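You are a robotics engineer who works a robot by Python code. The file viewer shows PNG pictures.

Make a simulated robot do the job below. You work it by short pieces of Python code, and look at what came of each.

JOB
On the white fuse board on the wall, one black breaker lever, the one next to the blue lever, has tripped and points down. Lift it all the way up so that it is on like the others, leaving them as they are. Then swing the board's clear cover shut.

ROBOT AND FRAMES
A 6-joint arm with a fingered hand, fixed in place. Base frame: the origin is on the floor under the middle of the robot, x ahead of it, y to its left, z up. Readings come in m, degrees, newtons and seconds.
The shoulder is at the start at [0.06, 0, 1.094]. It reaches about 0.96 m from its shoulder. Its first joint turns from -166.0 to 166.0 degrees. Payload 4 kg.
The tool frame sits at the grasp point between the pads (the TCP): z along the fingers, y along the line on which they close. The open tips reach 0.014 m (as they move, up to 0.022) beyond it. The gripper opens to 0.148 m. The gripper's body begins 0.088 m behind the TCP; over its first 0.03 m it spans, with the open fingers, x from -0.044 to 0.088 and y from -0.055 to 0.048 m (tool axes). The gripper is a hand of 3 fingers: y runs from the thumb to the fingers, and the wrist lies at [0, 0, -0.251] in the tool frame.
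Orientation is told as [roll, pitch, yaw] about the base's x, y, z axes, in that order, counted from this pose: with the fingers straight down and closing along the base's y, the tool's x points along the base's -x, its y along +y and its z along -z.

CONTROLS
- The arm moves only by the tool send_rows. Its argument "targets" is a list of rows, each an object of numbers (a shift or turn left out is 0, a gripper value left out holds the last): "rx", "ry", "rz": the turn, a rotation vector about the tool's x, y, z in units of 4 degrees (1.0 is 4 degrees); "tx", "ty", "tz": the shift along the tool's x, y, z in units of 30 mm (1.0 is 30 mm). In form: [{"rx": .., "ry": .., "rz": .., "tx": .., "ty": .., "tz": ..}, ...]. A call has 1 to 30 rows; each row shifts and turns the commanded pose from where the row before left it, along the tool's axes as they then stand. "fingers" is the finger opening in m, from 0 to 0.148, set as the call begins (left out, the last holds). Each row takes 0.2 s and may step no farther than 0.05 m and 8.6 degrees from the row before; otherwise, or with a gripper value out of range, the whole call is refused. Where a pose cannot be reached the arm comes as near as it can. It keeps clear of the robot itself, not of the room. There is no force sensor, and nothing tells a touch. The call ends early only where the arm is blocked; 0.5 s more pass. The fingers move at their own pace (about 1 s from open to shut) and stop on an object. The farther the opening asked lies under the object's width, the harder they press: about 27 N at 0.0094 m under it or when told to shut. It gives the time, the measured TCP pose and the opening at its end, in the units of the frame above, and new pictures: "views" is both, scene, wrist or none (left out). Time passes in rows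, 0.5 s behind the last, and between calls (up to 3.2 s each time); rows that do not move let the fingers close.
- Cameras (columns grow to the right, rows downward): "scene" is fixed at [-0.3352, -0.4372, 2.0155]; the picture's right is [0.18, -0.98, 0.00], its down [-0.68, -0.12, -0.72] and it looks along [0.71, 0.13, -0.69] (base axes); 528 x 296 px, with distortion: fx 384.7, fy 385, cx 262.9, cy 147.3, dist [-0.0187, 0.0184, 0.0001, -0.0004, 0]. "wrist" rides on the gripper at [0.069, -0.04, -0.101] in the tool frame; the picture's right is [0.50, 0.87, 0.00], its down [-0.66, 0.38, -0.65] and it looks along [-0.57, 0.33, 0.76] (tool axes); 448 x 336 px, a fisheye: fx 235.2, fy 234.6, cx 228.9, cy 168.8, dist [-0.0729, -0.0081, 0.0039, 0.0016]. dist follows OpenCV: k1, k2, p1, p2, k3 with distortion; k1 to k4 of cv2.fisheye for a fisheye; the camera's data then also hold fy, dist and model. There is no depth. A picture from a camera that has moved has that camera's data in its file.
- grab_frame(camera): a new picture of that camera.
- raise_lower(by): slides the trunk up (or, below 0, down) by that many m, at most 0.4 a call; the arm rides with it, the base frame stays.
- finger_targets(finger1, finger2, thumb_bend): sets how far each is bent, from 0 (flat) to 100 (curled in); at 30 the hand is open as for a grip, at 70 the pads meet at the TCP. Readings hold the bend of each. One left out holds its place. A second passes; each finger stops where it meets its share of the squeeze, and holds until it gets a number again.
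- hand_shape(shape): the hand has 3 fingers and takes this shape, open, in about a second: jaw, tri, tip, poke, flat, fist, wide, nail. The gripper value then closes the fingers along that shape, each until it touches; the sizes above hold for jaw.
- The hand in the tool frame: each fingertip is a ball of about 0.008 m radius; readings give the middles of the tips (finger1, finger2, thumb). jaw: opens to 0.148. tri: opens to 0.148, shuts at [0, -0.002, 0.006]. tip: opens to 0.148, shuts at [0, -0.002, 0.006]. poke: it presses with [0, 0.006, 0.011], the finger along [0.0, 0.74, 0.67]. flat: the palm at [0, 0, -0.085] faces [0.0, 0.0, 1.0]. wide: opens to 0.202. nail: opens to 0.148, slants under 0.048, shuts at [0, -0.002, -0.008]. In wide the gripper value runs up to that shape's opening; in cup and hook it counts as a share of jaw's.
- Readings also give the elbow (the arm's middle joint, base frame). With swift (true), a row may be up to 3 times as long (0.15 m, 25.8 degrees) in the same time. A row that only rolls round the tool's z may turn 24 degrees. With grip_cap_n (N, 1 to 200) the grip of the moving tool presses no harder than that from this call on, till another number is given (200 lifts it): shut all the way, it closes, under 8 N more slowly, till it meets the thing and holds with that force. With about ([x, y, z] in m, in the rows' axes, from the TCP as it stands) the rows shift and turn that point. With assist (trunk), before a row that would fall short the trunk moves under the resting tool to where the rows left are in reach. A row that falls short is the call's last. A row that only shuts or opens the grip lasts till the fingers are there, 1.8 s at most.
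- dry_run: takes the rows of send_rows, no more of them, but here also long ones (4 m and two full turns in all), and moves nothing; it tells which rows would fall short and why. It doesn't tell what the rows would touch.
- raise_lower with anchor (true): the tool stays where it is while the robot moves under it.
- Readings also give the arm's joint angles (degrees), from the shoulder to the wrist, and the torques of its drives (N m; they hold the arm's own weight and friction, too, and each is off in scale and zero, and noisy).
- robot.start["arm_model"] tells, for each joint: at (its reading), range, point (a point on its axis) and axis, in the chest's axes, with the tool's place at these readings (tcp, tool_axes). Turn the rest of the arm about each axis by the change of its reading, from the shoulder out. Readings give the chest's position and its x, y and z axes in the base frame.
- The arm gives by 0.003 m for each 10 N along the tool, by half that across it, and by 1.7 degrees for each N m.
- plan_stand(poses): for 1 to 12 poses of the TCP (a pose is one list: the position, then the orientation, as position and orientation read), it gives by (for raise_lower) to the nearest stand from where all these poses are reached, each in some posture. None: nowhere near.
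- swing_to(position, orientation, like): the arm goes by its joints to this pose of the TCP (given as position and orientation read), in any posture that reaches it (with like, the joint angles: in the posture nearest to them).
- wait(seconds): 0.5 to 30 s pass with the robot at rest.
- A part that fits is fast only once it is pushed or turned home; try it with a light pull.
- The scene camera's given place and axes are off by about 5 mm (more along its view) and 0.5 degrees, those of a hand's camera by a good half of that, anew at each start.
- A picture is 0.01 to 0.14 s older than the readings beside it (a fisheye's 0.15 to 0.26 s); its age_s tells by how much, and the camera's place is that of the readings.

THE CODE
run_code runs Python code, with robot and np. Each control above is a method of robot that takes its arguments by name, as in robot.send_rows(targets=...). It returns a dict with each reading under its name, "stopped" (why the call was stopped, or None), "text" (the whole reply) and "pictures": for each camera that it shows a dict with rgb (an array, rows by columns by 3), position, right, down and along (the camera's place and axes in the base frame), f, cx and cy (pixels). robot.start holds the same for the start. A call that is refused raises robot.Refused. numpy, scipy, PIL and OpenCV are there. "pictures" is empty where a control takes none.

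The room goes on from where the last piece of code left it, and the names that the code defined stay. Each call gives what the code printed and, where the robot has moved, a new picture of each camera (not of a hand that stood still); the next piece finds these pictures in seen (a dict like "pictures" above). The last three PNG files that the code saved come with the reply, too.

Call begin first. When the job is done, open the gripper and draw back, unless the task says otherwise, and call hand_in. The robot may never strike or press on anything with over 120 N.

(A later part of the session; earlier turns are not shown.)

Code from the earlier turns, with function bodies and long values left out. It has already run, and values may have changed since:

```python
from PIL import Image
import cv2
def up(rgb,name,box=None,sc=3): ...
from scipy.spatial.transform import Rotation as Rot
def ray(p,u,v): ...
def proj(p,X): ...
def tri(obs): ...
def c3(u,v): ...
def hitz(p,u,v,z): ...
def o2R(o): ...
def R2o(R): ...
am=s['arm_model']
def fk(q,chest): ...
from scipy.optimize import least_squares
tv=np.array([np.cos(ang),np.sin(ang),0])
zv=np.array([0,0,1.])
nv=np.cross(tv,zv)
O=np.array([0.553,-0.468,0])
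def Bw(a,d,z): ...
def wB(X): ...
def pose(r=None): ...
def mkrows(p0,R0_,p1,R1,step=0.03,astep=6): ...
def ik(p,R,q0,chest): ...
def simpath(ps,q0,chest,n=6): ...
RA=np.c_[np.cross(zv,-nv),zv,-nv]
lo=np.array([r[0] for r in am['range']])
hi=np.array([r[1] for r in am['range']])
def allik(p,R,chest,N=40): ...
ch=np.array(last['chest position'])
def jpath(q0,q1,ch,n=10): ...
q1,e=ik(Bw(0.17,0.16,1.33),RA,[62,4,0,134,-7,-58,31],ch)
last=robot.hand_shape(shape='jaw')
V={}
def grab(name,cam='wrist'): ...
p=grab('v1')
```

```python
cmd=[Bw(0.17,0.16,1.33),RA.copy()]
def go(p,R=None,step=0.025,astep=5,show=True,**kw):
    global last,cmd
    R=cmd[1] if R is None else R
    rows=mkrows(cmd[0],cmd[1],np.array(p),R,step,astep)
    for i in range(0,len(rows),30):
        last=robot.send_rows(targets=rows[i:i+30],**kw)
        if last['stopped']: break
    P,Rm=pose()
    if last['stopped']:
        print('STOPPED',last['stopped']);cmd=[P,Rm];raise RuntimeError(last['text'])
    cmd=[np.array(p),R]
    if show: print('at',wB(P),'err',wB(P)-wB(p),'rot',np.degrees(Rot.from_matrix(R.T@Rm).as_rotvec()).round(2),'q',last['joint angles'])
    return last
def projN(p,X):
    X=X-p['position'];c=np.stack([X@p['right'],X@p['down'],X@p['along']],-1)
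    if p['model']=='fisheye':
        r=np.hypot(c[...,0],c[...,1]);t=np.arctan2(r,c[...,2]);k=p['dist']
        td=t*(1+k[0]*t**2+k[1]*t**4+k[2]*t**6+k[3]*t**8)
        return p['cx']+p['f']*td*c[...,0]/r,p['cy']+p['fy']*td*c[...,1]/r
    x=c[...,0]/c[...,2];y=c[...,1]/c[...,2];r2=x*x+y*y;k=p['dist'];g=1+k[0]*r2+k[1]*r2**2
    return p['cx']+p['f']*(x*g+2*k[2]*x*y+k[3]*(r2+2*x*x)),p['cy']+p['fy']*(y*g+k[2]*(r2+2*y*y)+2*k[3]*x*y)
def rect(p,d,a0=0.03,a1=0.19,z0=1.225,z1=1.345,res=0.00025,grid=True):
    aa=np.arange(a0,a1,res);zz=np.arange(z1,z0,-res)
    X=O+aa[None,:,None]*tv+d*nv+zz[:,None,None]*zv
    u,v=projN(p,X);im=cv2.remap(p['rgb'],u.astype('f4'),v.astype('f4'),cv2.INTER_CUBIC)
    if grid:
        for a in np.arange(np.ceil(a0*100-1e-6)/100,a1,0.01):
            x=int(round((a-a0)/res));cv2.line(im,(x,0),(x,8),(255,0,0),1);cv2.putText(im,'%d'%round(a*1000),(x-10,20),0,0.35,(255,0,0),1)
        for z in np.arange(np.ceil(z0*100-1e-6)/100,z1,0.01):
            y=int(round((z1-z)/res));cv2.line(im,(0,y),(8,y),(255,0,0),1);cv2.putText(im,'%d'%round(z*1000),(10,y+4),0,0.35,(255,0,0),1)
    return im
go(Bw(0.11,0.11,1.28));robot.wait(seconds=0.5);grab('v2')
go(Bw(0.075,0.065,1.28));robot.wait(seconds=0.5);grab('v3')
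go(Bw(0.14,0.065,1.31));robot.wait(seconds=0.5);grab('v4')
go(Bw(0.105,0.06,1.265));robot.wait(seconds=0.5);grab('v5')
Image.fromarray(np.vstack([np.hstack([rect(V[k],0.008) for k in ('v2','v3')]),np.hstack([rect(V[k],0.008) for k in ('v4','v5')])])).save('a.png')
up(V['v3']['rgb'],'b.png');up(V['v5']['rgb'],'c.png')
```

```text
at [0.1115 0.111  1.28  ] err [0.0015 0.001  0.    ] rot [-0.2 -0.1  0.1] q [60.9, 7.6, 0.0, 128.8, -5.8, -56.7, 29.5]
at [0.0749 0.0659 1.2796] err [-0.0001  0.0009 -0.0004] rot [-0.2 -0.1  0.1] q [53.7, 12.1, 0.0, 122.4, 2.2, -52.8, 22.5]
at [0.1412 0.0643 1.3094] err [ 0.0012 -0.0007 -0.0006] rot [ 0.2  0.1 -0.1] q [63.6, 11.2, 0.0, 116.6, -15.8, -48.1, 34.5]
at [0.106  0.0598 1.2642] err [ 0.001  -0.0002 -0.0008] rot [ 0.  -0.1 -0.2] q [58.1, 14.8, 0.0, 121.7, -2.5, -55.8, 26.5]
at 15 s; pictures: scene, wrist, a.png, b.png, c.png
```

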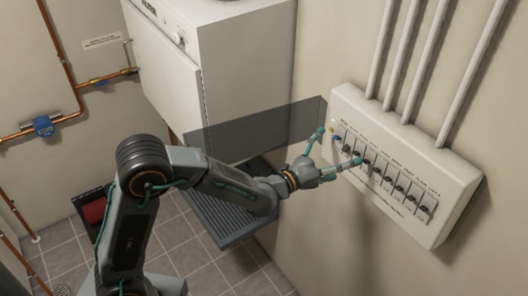

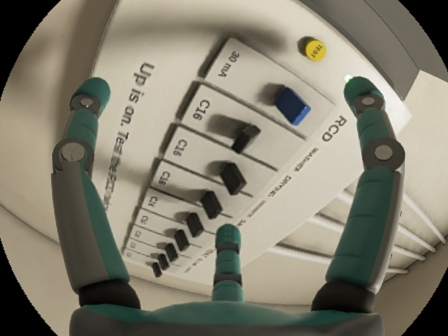

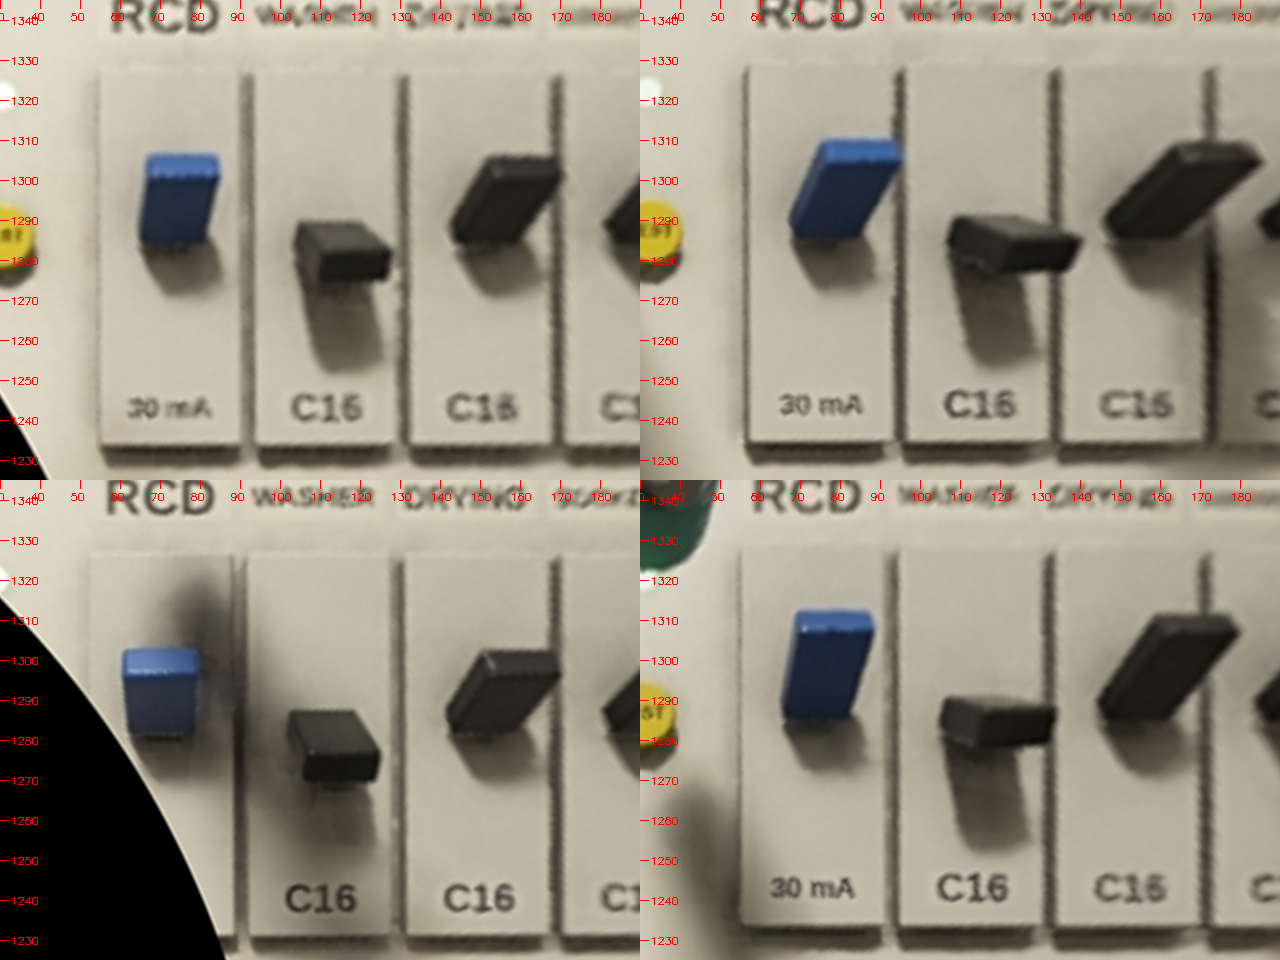

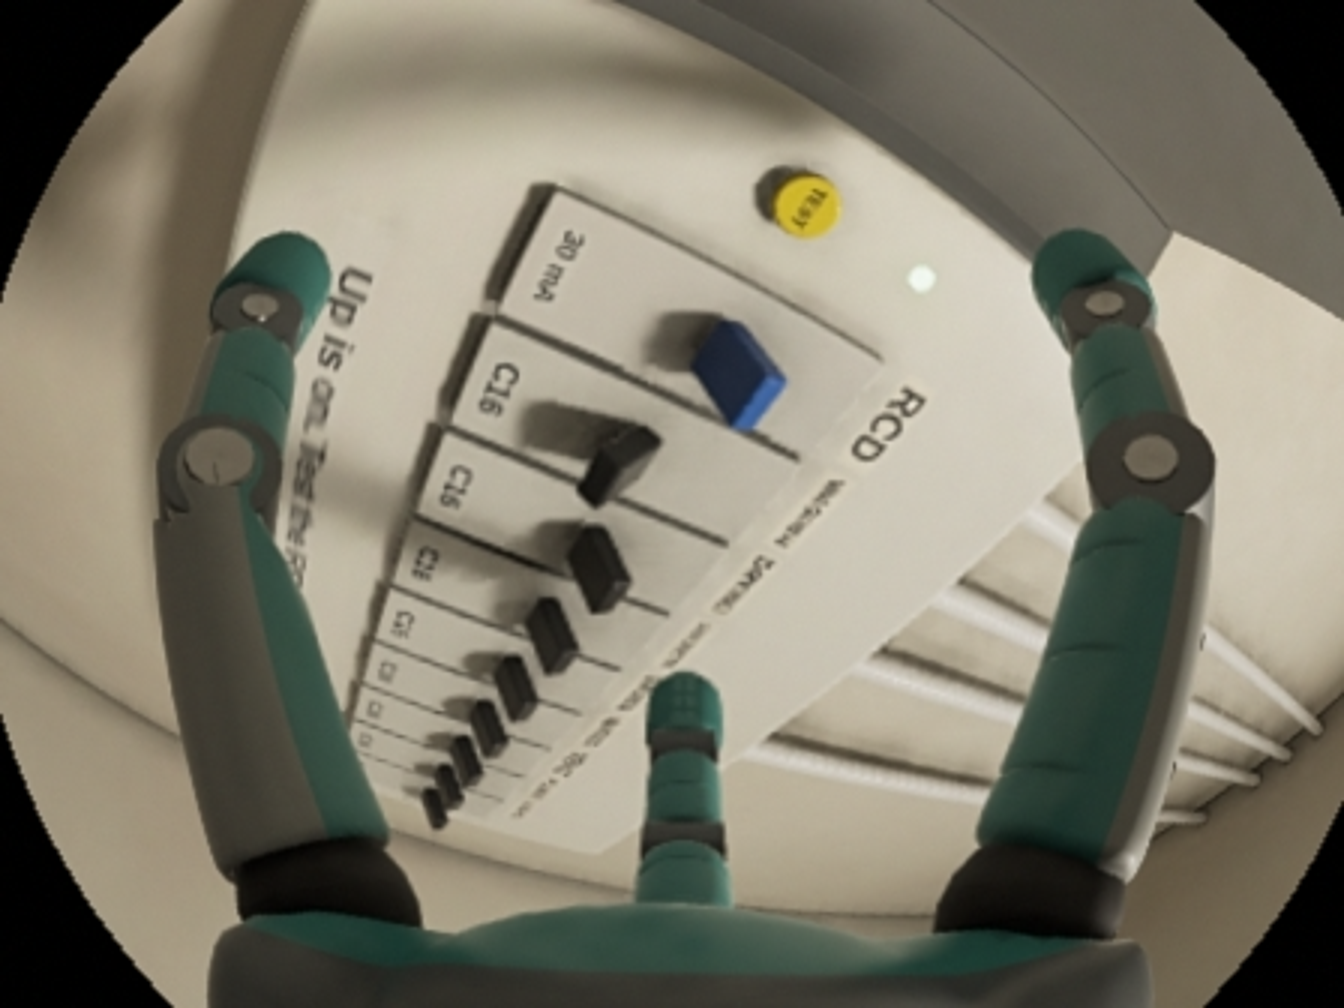

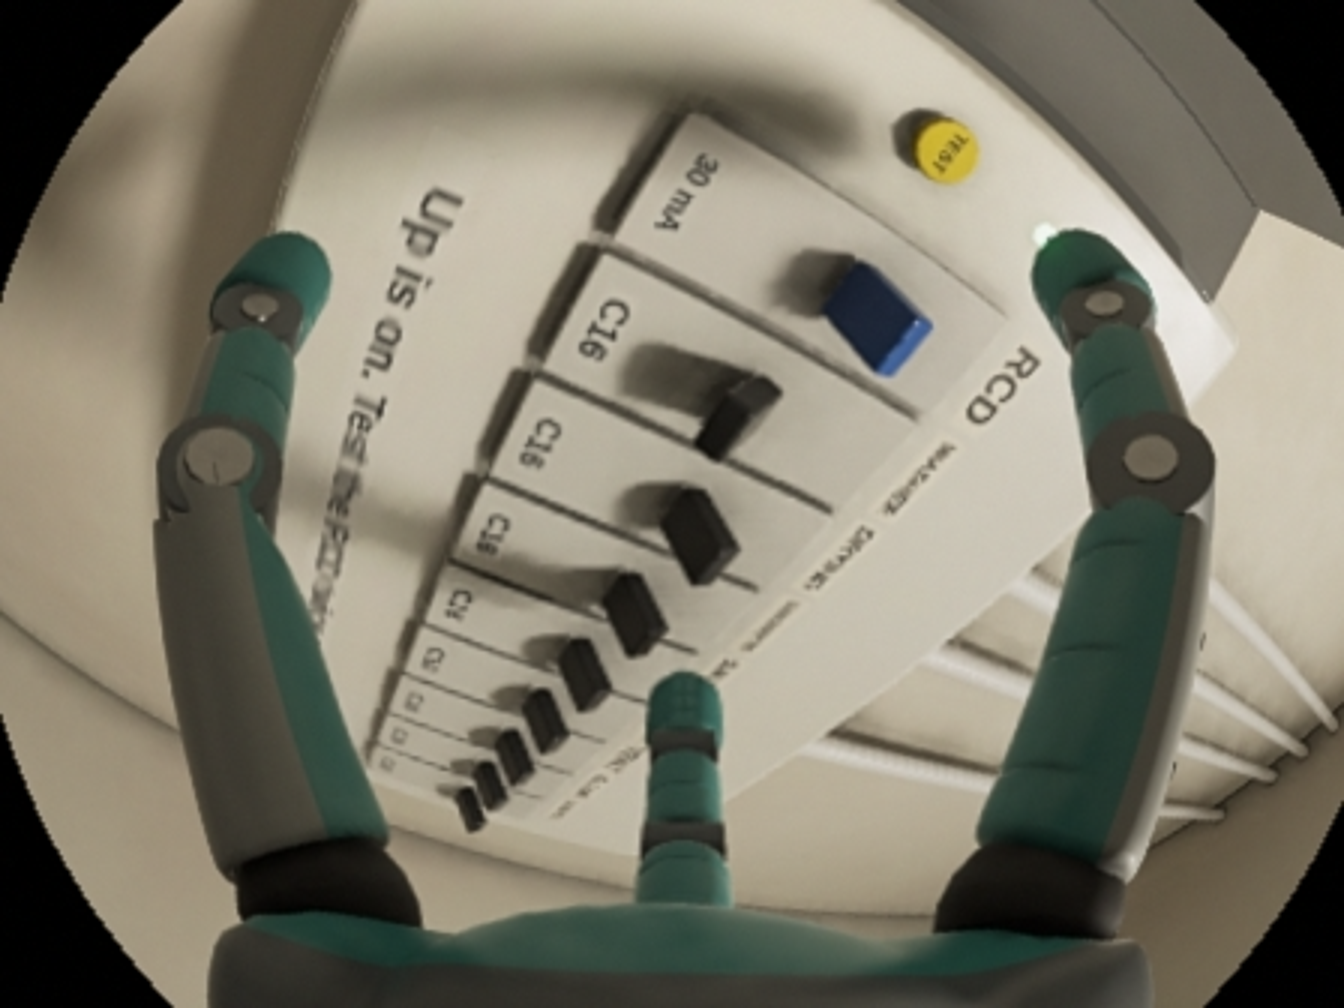

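```python
def rp(k,x,y,d=0.008,a0=0.03,z1=1.345,res=0.00025):
    u,v=proj(V[k],Bw(a0+x*res,d,z1-y*res));return (V[k],u,v)
ks=['v2','v3','v4','v5']
P={'C16':[(326,408),(340,404),(320,418),(333,408)],
'blueTL':[(147,155),(182,140),(123,169),(158,131)],
'blueTR':[(219,155),(259,141),(198,170),(232,132)],
'blueBaseBL':[(140,243),(152,237),(127,256),(143,240)],
'tBL':[(320,282),(361,272),(302,301),(336,267)],
'tBR':[(389,281),(429,272),(375,301),(409,266)],
'tTR':[(390,252),(441,238),(379,272),(415,229)],
'tBaseTL':[(300,222),(316,215),(289,231),(306,217)],
'n2TL':[(490,156),(540,142),(483,170),(517,135)],
'C16b':[(482,408),(497,404),(477,418),(492,408)],
}
for k,v in P.items():
    X,e=tri([rp(kk,*xy) for kk,xy in zip(ks,v)]);print(k,wB(X),e)
# check of hand camera against the known fingertips
p=V['v5'];Pp,Rm=pose();im=cv2.resize(p['rgb'],None,fx=3,fy=3,interpolation=cv2.INTER_CUBIC)
for f in last['fingertips']:
    X=Pp+Rm@np.array(f);u,v=proj(p,X);r=0.008/np.linalg.norm(X-p['position'])*235*3
    cv2.circle(im,(int((u+.5)*3),int((v+.5)*3)),int(r),(255,0,0),1)
Image.fromarray(im).save('a.png');print(last['fingertips'])
```

```text
C16 [0.1079 0.0184 1.2427] [0.0002, 0.0011, 0.0004, 0.0011]
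blueTL [0.0634 0.0357 1.2971] [0.0002, 0.0006, 0.0005, 0.001]
blueTR [0.0788 0.036  1.2968] [0.0003, 0.0006, 0.0005, 0.001]
blueBaseBL [0.0631 0.0213 1.2808] [0.0007, 0.0011, 0.0008, 0.0011]
tBL [0.1007 0.0347 1.2699] [0.0004, 0.001, 0.0007, 0.0012]
tBR [0.1162 0.0336 1.2702] [0.0005, 0.0009, 0.0006, 0.0009]
tTR [0.1153 0.0374 1.2761] [0.0001, 0.001, 0.0002, 0.0007]
tBaseTL [0.1005 0.021  1.2861] [0.0005, 0.0009, 0.0007, 0.001]
n2TL [0.1385 0.034  1.2973] [0.0003, 0.0007, 0.0004, 0.001]
C16b [0.1448 0.0183 1.2427] [0.0003, 0.0011, 0.0005, 0.0011]
[[0.0696, 0.0409, 0.0056], [-0.0704, 0.0408, 0.0057], [0.0007, -0.0815, 0.0058]]
at 15 s; pictures: a.png
```

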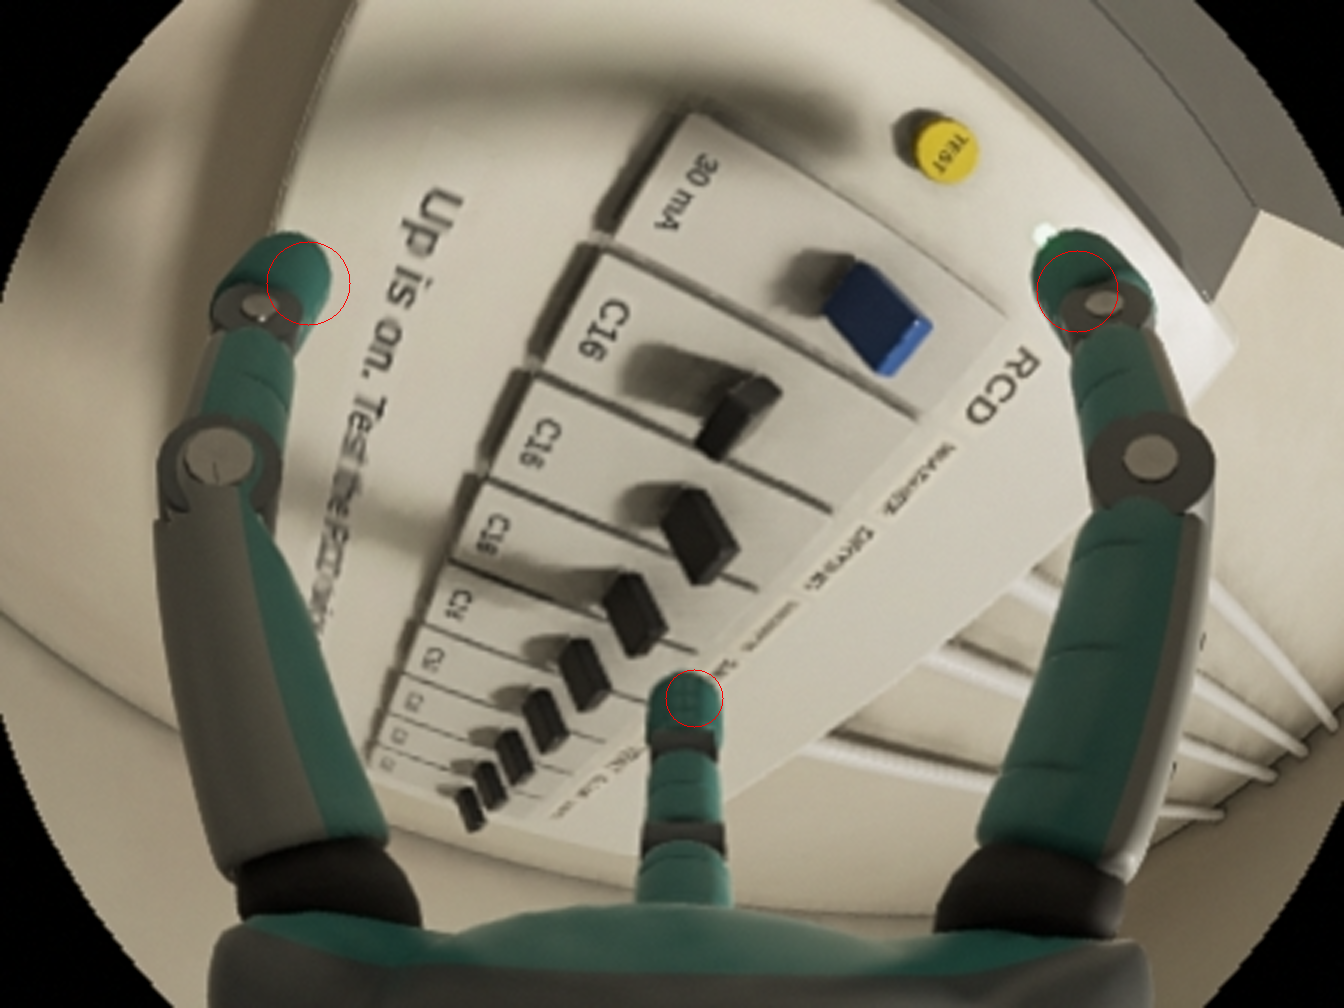

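```python
Pp,Rm=pose();p=V['v5']
camR=Rm.T@np.c_[p['right'],p['down'],p['along']];camP=Rm.T@(p['position']-Pp);print(camP)
def corr(p,x):
    q=dict(p);Rc=np.c_[p['right'],p['down'],p['along']]
    q['position']=p['position']+Rc@x[:3];Rn=Rc@Rot.from_rotvec(x[3:6]).as_matrix()
    q['right'],q['down'],q['along']=Rn.T;return q
tips=np.array([[0.0705,0.0408,0.006],[-0.0707,0.0408,0.006],[0,-0.082,0.006]]);tobs=[c3(1075,272),c3(684,703),c3(288,275)]
names=list(P);obs={k:[rp(kk,*xy)[1:] for kk,xy in zip(ks,P[k])] for k in names}
X0=np.array([tri([rp(kk,*xy) for kk,xy in zip(ks,P[k])])[0] for k in names])
def res(x):
    r=list(x[:3]/0.003)+list(x[3:6]/np.radians(0.3))
    for t,o in zip(tips,tobs): r+=list((proj(corr(V['v5'],x),Pp+Rm@t)-o)/1.2)
    dv=x[6:30].reshape(4,6);r+=list((dv[:,:3]/0.0004).ravel())+list((dv[:,3:]/np.radians(0.1)).ravel())
    Xs=x[30:].reshape(-1,3)
    cs=[corr(V[kk],x[:6]+dv[i]) for i,kk in enumerate(ks)]
    for k,X in zip(names,Xs):
        for c,o in zip(cs,obs[k]): r+=list((proj(c,X)-o)/0.5)
    return np.array(r)
sol=least_squares(res,np.r_[np.zeros(30),X0.ravel()],x_scale=0.001);xc=sol.x[:6]
print(xc[:3],np.degrees(xc[3:]),sol.cost,res(sol.x)[6:12])
for k,X in zip(names,sol.x[30:].reshape(-1,3)): print(k,wB(X))
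go(Bw(0.108,0.09,1.25))
last=robot.hand_shape(shape='poke');last=robot.wait(seconds=1);print(last['text'])
p=grab('p1');up(p['rgb'],'a.png')
```

```text
[ 0.0684 -0.0408 -0.1015]
[0.0024 0.0013 0.0035] [0.1358 0.01   0.0448] 15.725656201414397 [ 0.2907  0.5276  0.103  -1.2877 -0.171   0.3717]
C16 [0.1092 0.0165 1.2463]
blueTL [0.0647 0.034  1.3007]
blueTR [0.0801 0.0344 1.3004]
blueBaseBL [0.0644 0.0196 1.2843]
tBL [0.1019 0.033  1.2734]
tBR [0.1172 0.0321 1.2737]
tTR [0.1165 0.0358 1.2796]
tBaseTL [0.1016 0.0195 1.2896]
n2TL [0.1395 0.0325 1.3007]
C16b [0.1459 0.0166 1.2463]
at [0.1075 0.0902 1.2486] err [-0.0005  0.0002 -0.0014] rot [ 0.   0.  -0.2] q [59.6, 13.0, 0.0, 128.2, -1.5, -61.6, 27.6]
time: 18.4
position: [0.4131, -0.4796, 1.2484]
orientation: [90.0, -0.2, -135.3]
width: 0.0
shape: poke
bend: [78.0, 78.0, 90.0]
fingertips: [[0.0163, 0.0098, -0.0318], [-0.0161, 0.0104, -0.0317], [-0.0003, 0.0002, 0.0062]]
joint angles: [59.6, 13.0, 0.0, 128.2, -1.6, -61.6, 27.7]
joint torques: [0.23, -14.49, -0.13, -7.54, 0.1, -0.58, 0.07]
elbow: [0.1184, -0.1087, 1.467]
trunk travel left (down, up): [-0.525, 0.065]
chest position: [-0.0003, -0.0001, 1.0957]
chest axes: [[1.0, 0.0, 0.0001], [0.0, 1.0, 0.0001], [-0.0001, -0.0001, 1.0]]
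at 18 s; pictures: scene, wrist, a.png
```

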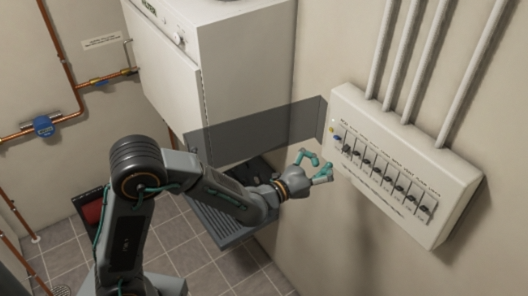

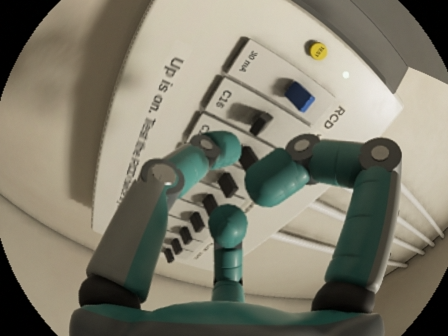

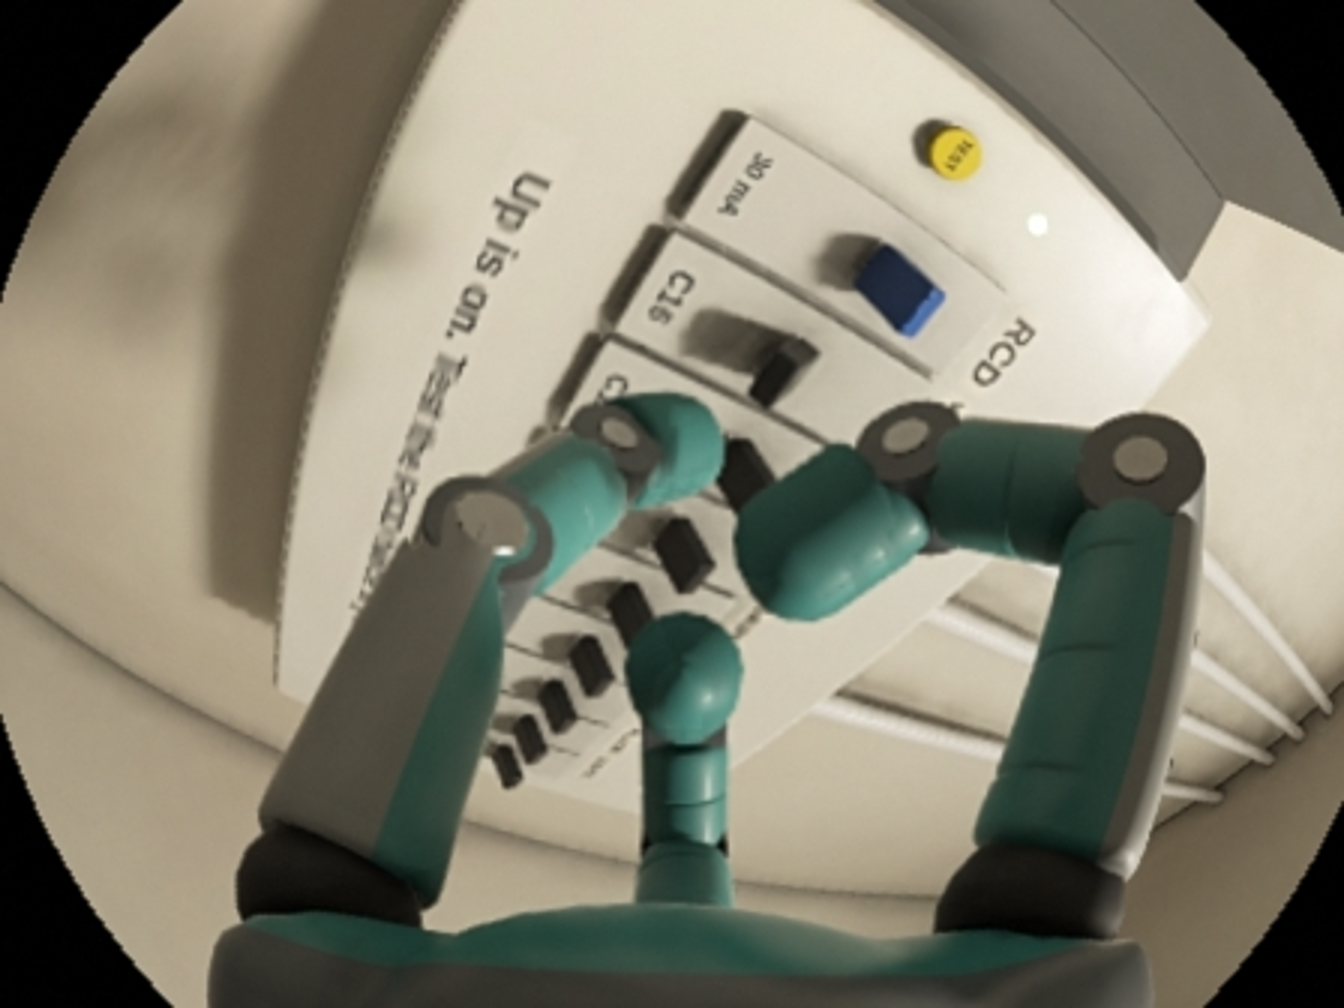

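```python
def tipB():
    Pp,Rm=pose();return wB(Pp+Rm@np.array(last['fingertips'][2]))
def look(name,box=(170,70,330,200),sc=6,fn='a.png'):
    p=grab(name);im=cv2.resize(p['rgb'],None,fx=sc,fy=sc,interpolation=cv2.INTER_CUBIC);c=corr(p,xc)
    Pp,Rm=pose();X=Pp+Rm@np.array(last['fingertips'][2]);u,v=proj(c,X);r=0.008/np.linalg.norm(X-c['position'])*235*sc
    cv2.circle(im,(int((u+.5)*sc),int((v+.5)*sc)),int(r),(255,0,0),1)
    for X in [(0.1017,0.0325,1.2735),(0.1172,0.0325,1.2735),(0.1172,0.0358,1.2796),(0.1017,0.0358,1.2796),(0.1017,0.033,1.3006),(0.1172,0.033,1.3006),(0.1172,0.0365,1.2945),(0.1017,0.0365,1.2945),(0.0647,0.034,1.3006),(0.0801,0.034,1.3006)]:
        u,v=proj(c,Bw(*X));cv2.circle(im,(int((u+.5)*sc),int((v+.5)*sc)),3,(255,255,0),-1)
    Image.fromarray(im[box[1]*sc:box[3]*sc,box[0]*sc:box[2]*sc]).save(fn)
    print('tip',tipB(),last['bend'],last['joint torques'])
go(Bw(0.1094,0.055,1.256),step=0.012);last=robot.wait(seconds=0.5);look('p2',fn='a.png')
go(Bw(0.1094,0.039,1.256),step=0.005);last=robot.wait(seconds=0.5);look('p3',fn='b.png')
```

```text
at [0.1102 0.055  1.2567] err [0.0008 0.     0.0007] rot [ 0.1 -0.  -0.1] q [58.5, 16.3, 0.0, 121.2, -2.5, -57.0, 26.9]
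tip [0.1105 0.0488 1.257 ] [78.0, 78.0, 90.0] [0.21, -16.46, -0.03, -7.82, 0.11, -0.59, 0.05]
at [0.1081 0.0399 1.2555] err [-0.0013  0.0009 -0.0005] rot [ 0.1 -0.  -0.2] q [58.0, 18.0, 0.0, 118.5, -2.4, -55.7, 26.4]
tip [0.1085 0.0336 1.2559] [78.0, 78.0, 90.0] [0.24, -17.19, -0.11, -8.03, 0.09, -0.58, 0.05]
at 22 s; pictures: scene, wrist, a.png, b.png
```

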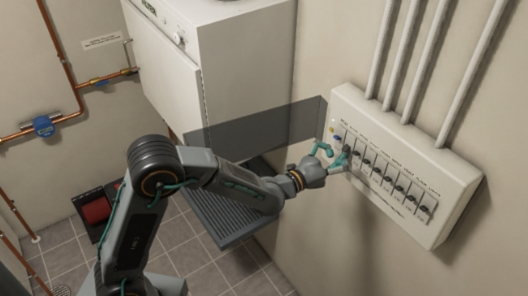

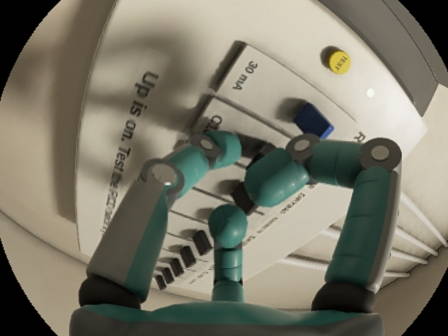

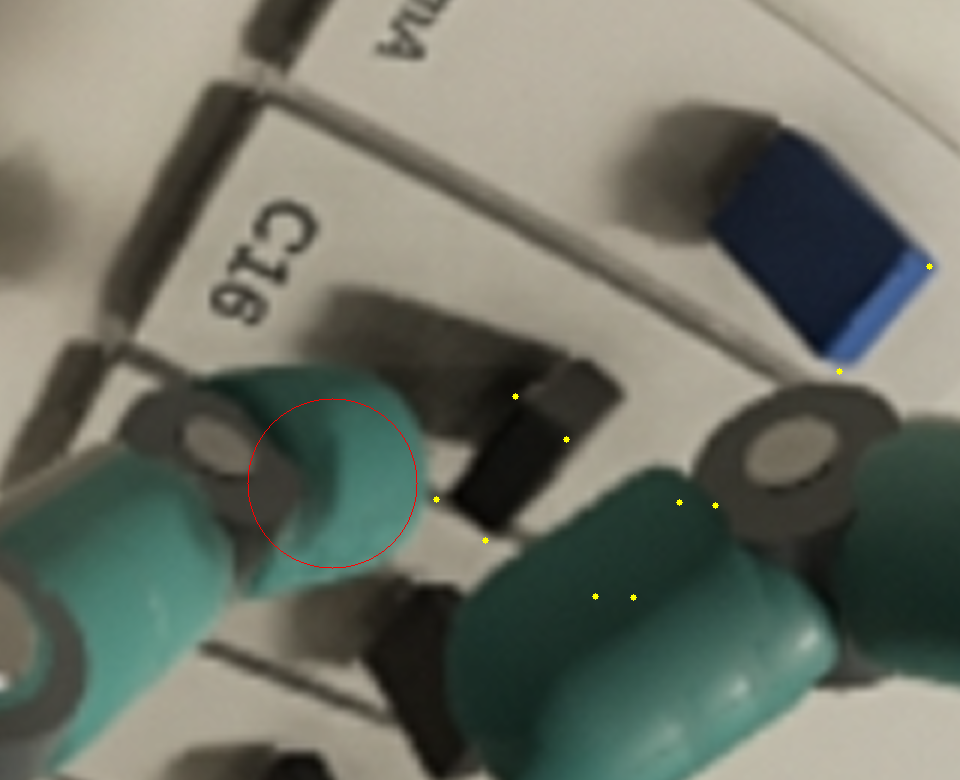

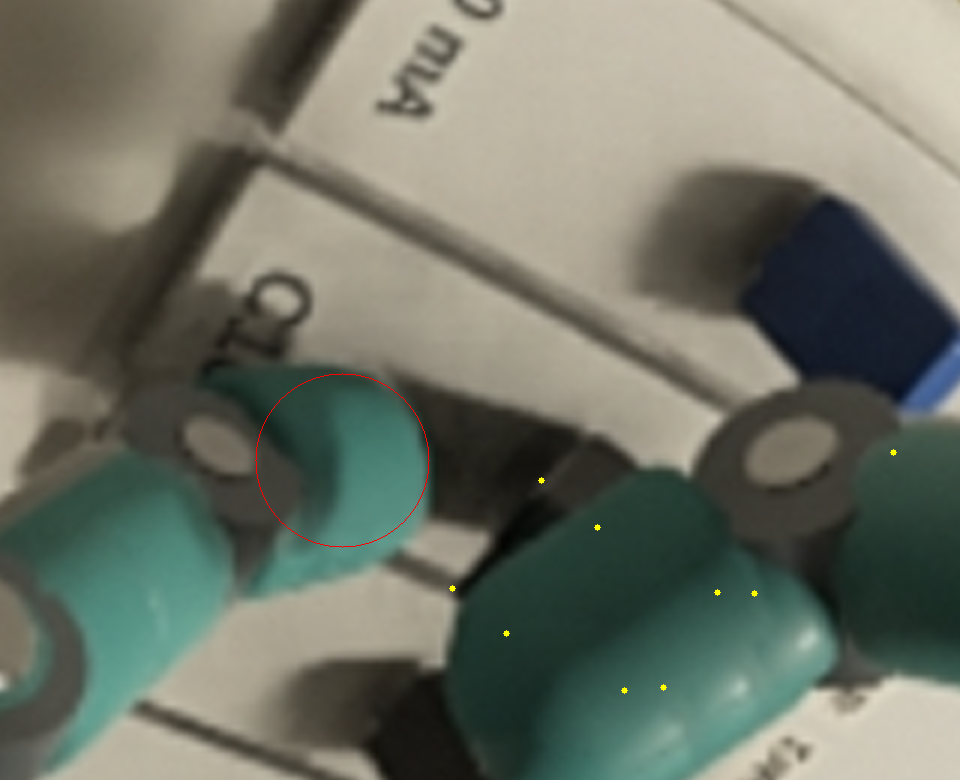

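```python
go(Bw(0.1098,0.0375,1.262),step=0.003);last=robot.wait(seconds=0.5);look('p4',fn='a.png')
go(Bw(0.1098,0.0385,1.270),step=0.002);last=robot.wait(seconds=0.5);look('p5',fn='b.png')
go(Bw(0.1098,0.040,1.277),step=0.002);last=robot.wait(seconds=0.5);look('p6',fn='c.png')
```

```text
at [0.1102 0.037  1.2605] err [ 0.0004 -0.0005 -0.0015] rot [ 0.   0.  -0.2] q [58.1, 17.7, 0.0, 117.6, -3.3, -54.6, 26.6]
tip [0.1107 0.0308 1.2608] [78.0, 78.0, 90.0] [0.34, -16.78, -0.1, -8.06, 0.13, -0.57, 0.04]
at [0.1097 0.0375 1.2705] err [-0.0001 -0.001   0.0005] rot [ 0.1 -0.  -0.2] q [58.0, 16.9, 0.0, 117.1, -4.0, -52.9, 26.7]
tip [0.1095 0.0313 1.2716] [78.0, 78.0, 90.0] [0.12, -17.57, 0.02, -9.34, 0.14, -0.76, 0.06]
at [0.1094 0.0389 1.2768] err [-0.0004 -0.0011 -0.0002] rot [ 0.   0.  -0.2] q [58.1, 16.0, 0.0, 116.8, -4.9, -51.6, 26.9]
tip [0.109  0.0338 1.277 ] [78.0, 78.0, 91.0] [0.21, -16.45, -0.06, -8.4, 0.12, -0.57, 0.05]
at 27 s; pictures: scene, wrist, a.png, b.png, c.png
```

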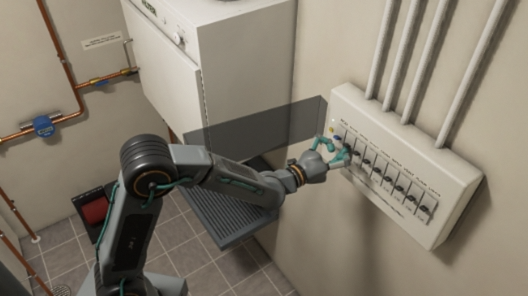

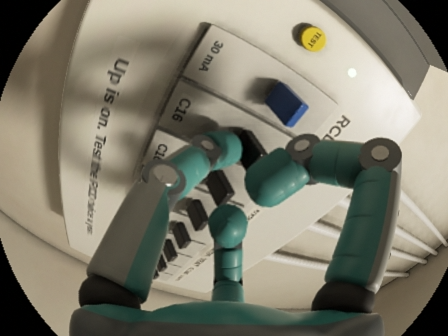

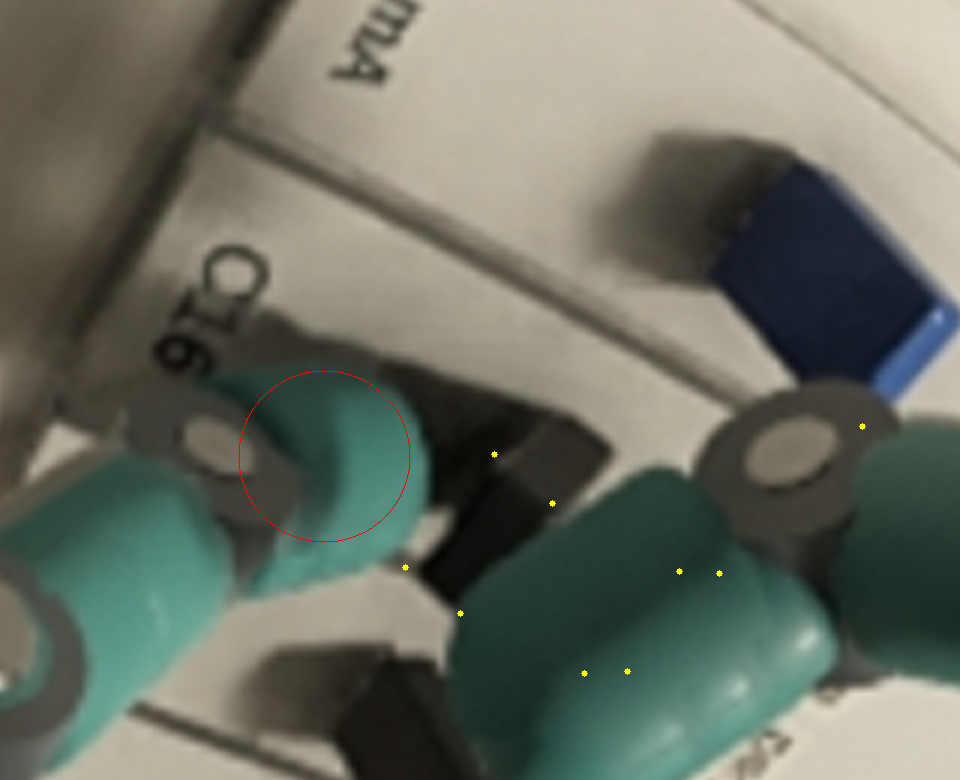

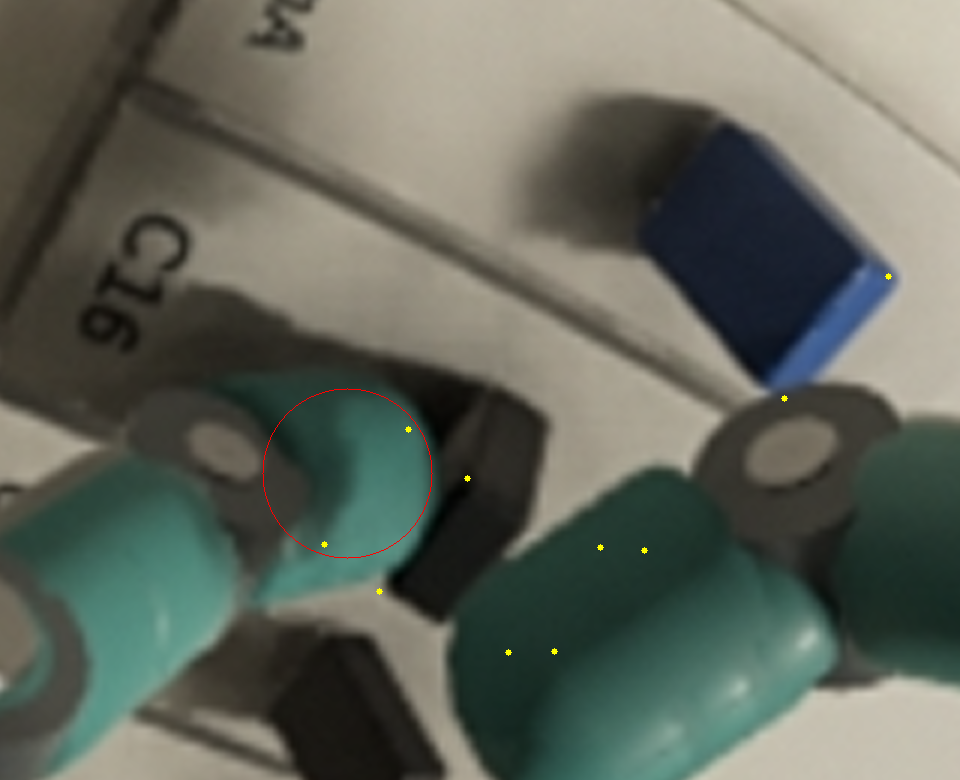

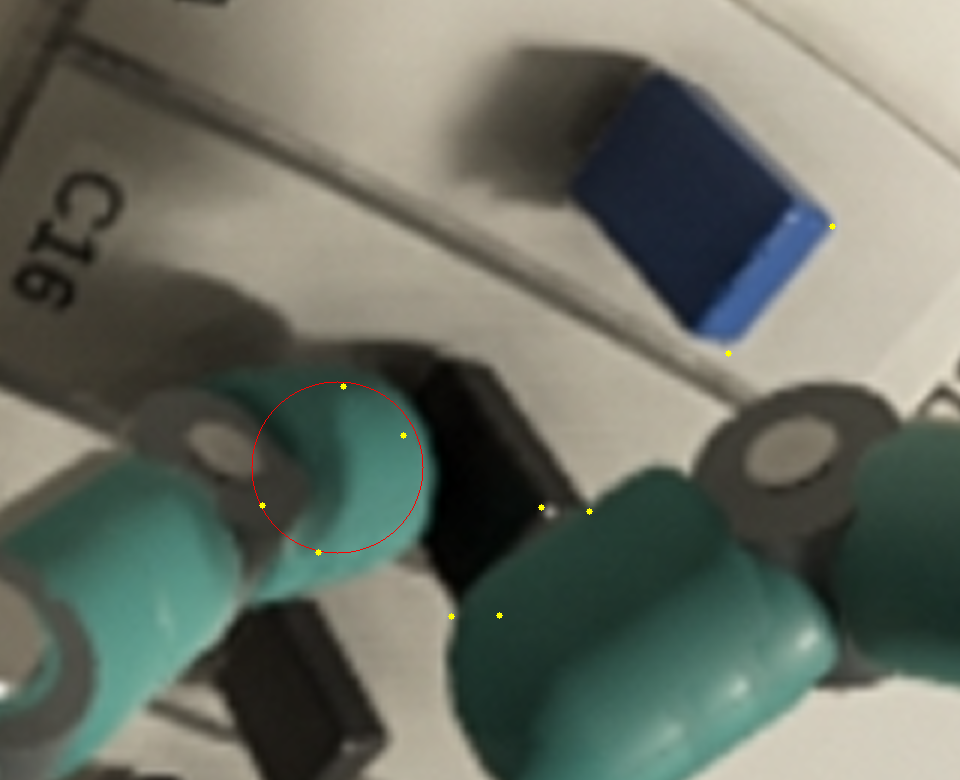

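```python
go(Bw(0.1098,0.041,1.282),step=0.002);last=robot.wait(seconds=0.5);look('p7',fn='c.png')
go(Bw(0.1098,0.052,1.276),step=0.005)
go(Bw(0.11,0.11,1.28),step=0.02)
last=robot.hand_shape(shape='jaw');last=robot.wait(seconds=1);grab('w2')
Image.fromarray(np.vstack([rect(corr(V[k],xc),0.034,a0=0.02,a1=0.38,res=0.0003) for k in ('v2','w2')])).save('a.png')
up(grab('s1','scene')['rgb'],'b.png',(160,70,500,260),4)
```

```text
at [0.11   0.0404 1.2818] err [ 0.0002 -0.0006 -0.0002] rot [ 0.   0.  -0.2] q [58.1, 15.5, 0.0, 116.5, -5.4, -50.8, 27.0]
tip [0.1096 0.0352 1.2819] [78.0, 78.0, 89.0] [0.22, -16.2, -0.05, -8.77, 0.13, -0.59, 0.07]
at [0.1097 0.0507 1.2776] err [-0.0001 -0.0013  0.0016] rot [ 0.  -0.  -0.1] q [58.4, 14.7, 0.0, 119.0, -4.7, -52.7, 27.1]
at [0.1078 0.108  1.2816] err [-0.0022 -0.002   0.0016] rot [ 0.  -0.  -0.1] q [60.5, 7.4, 0.0, 128.6, -5.8, -55.9, 28.9]
at 33 s; pictures: scene, wrist, c.png, a.png, b.png
```

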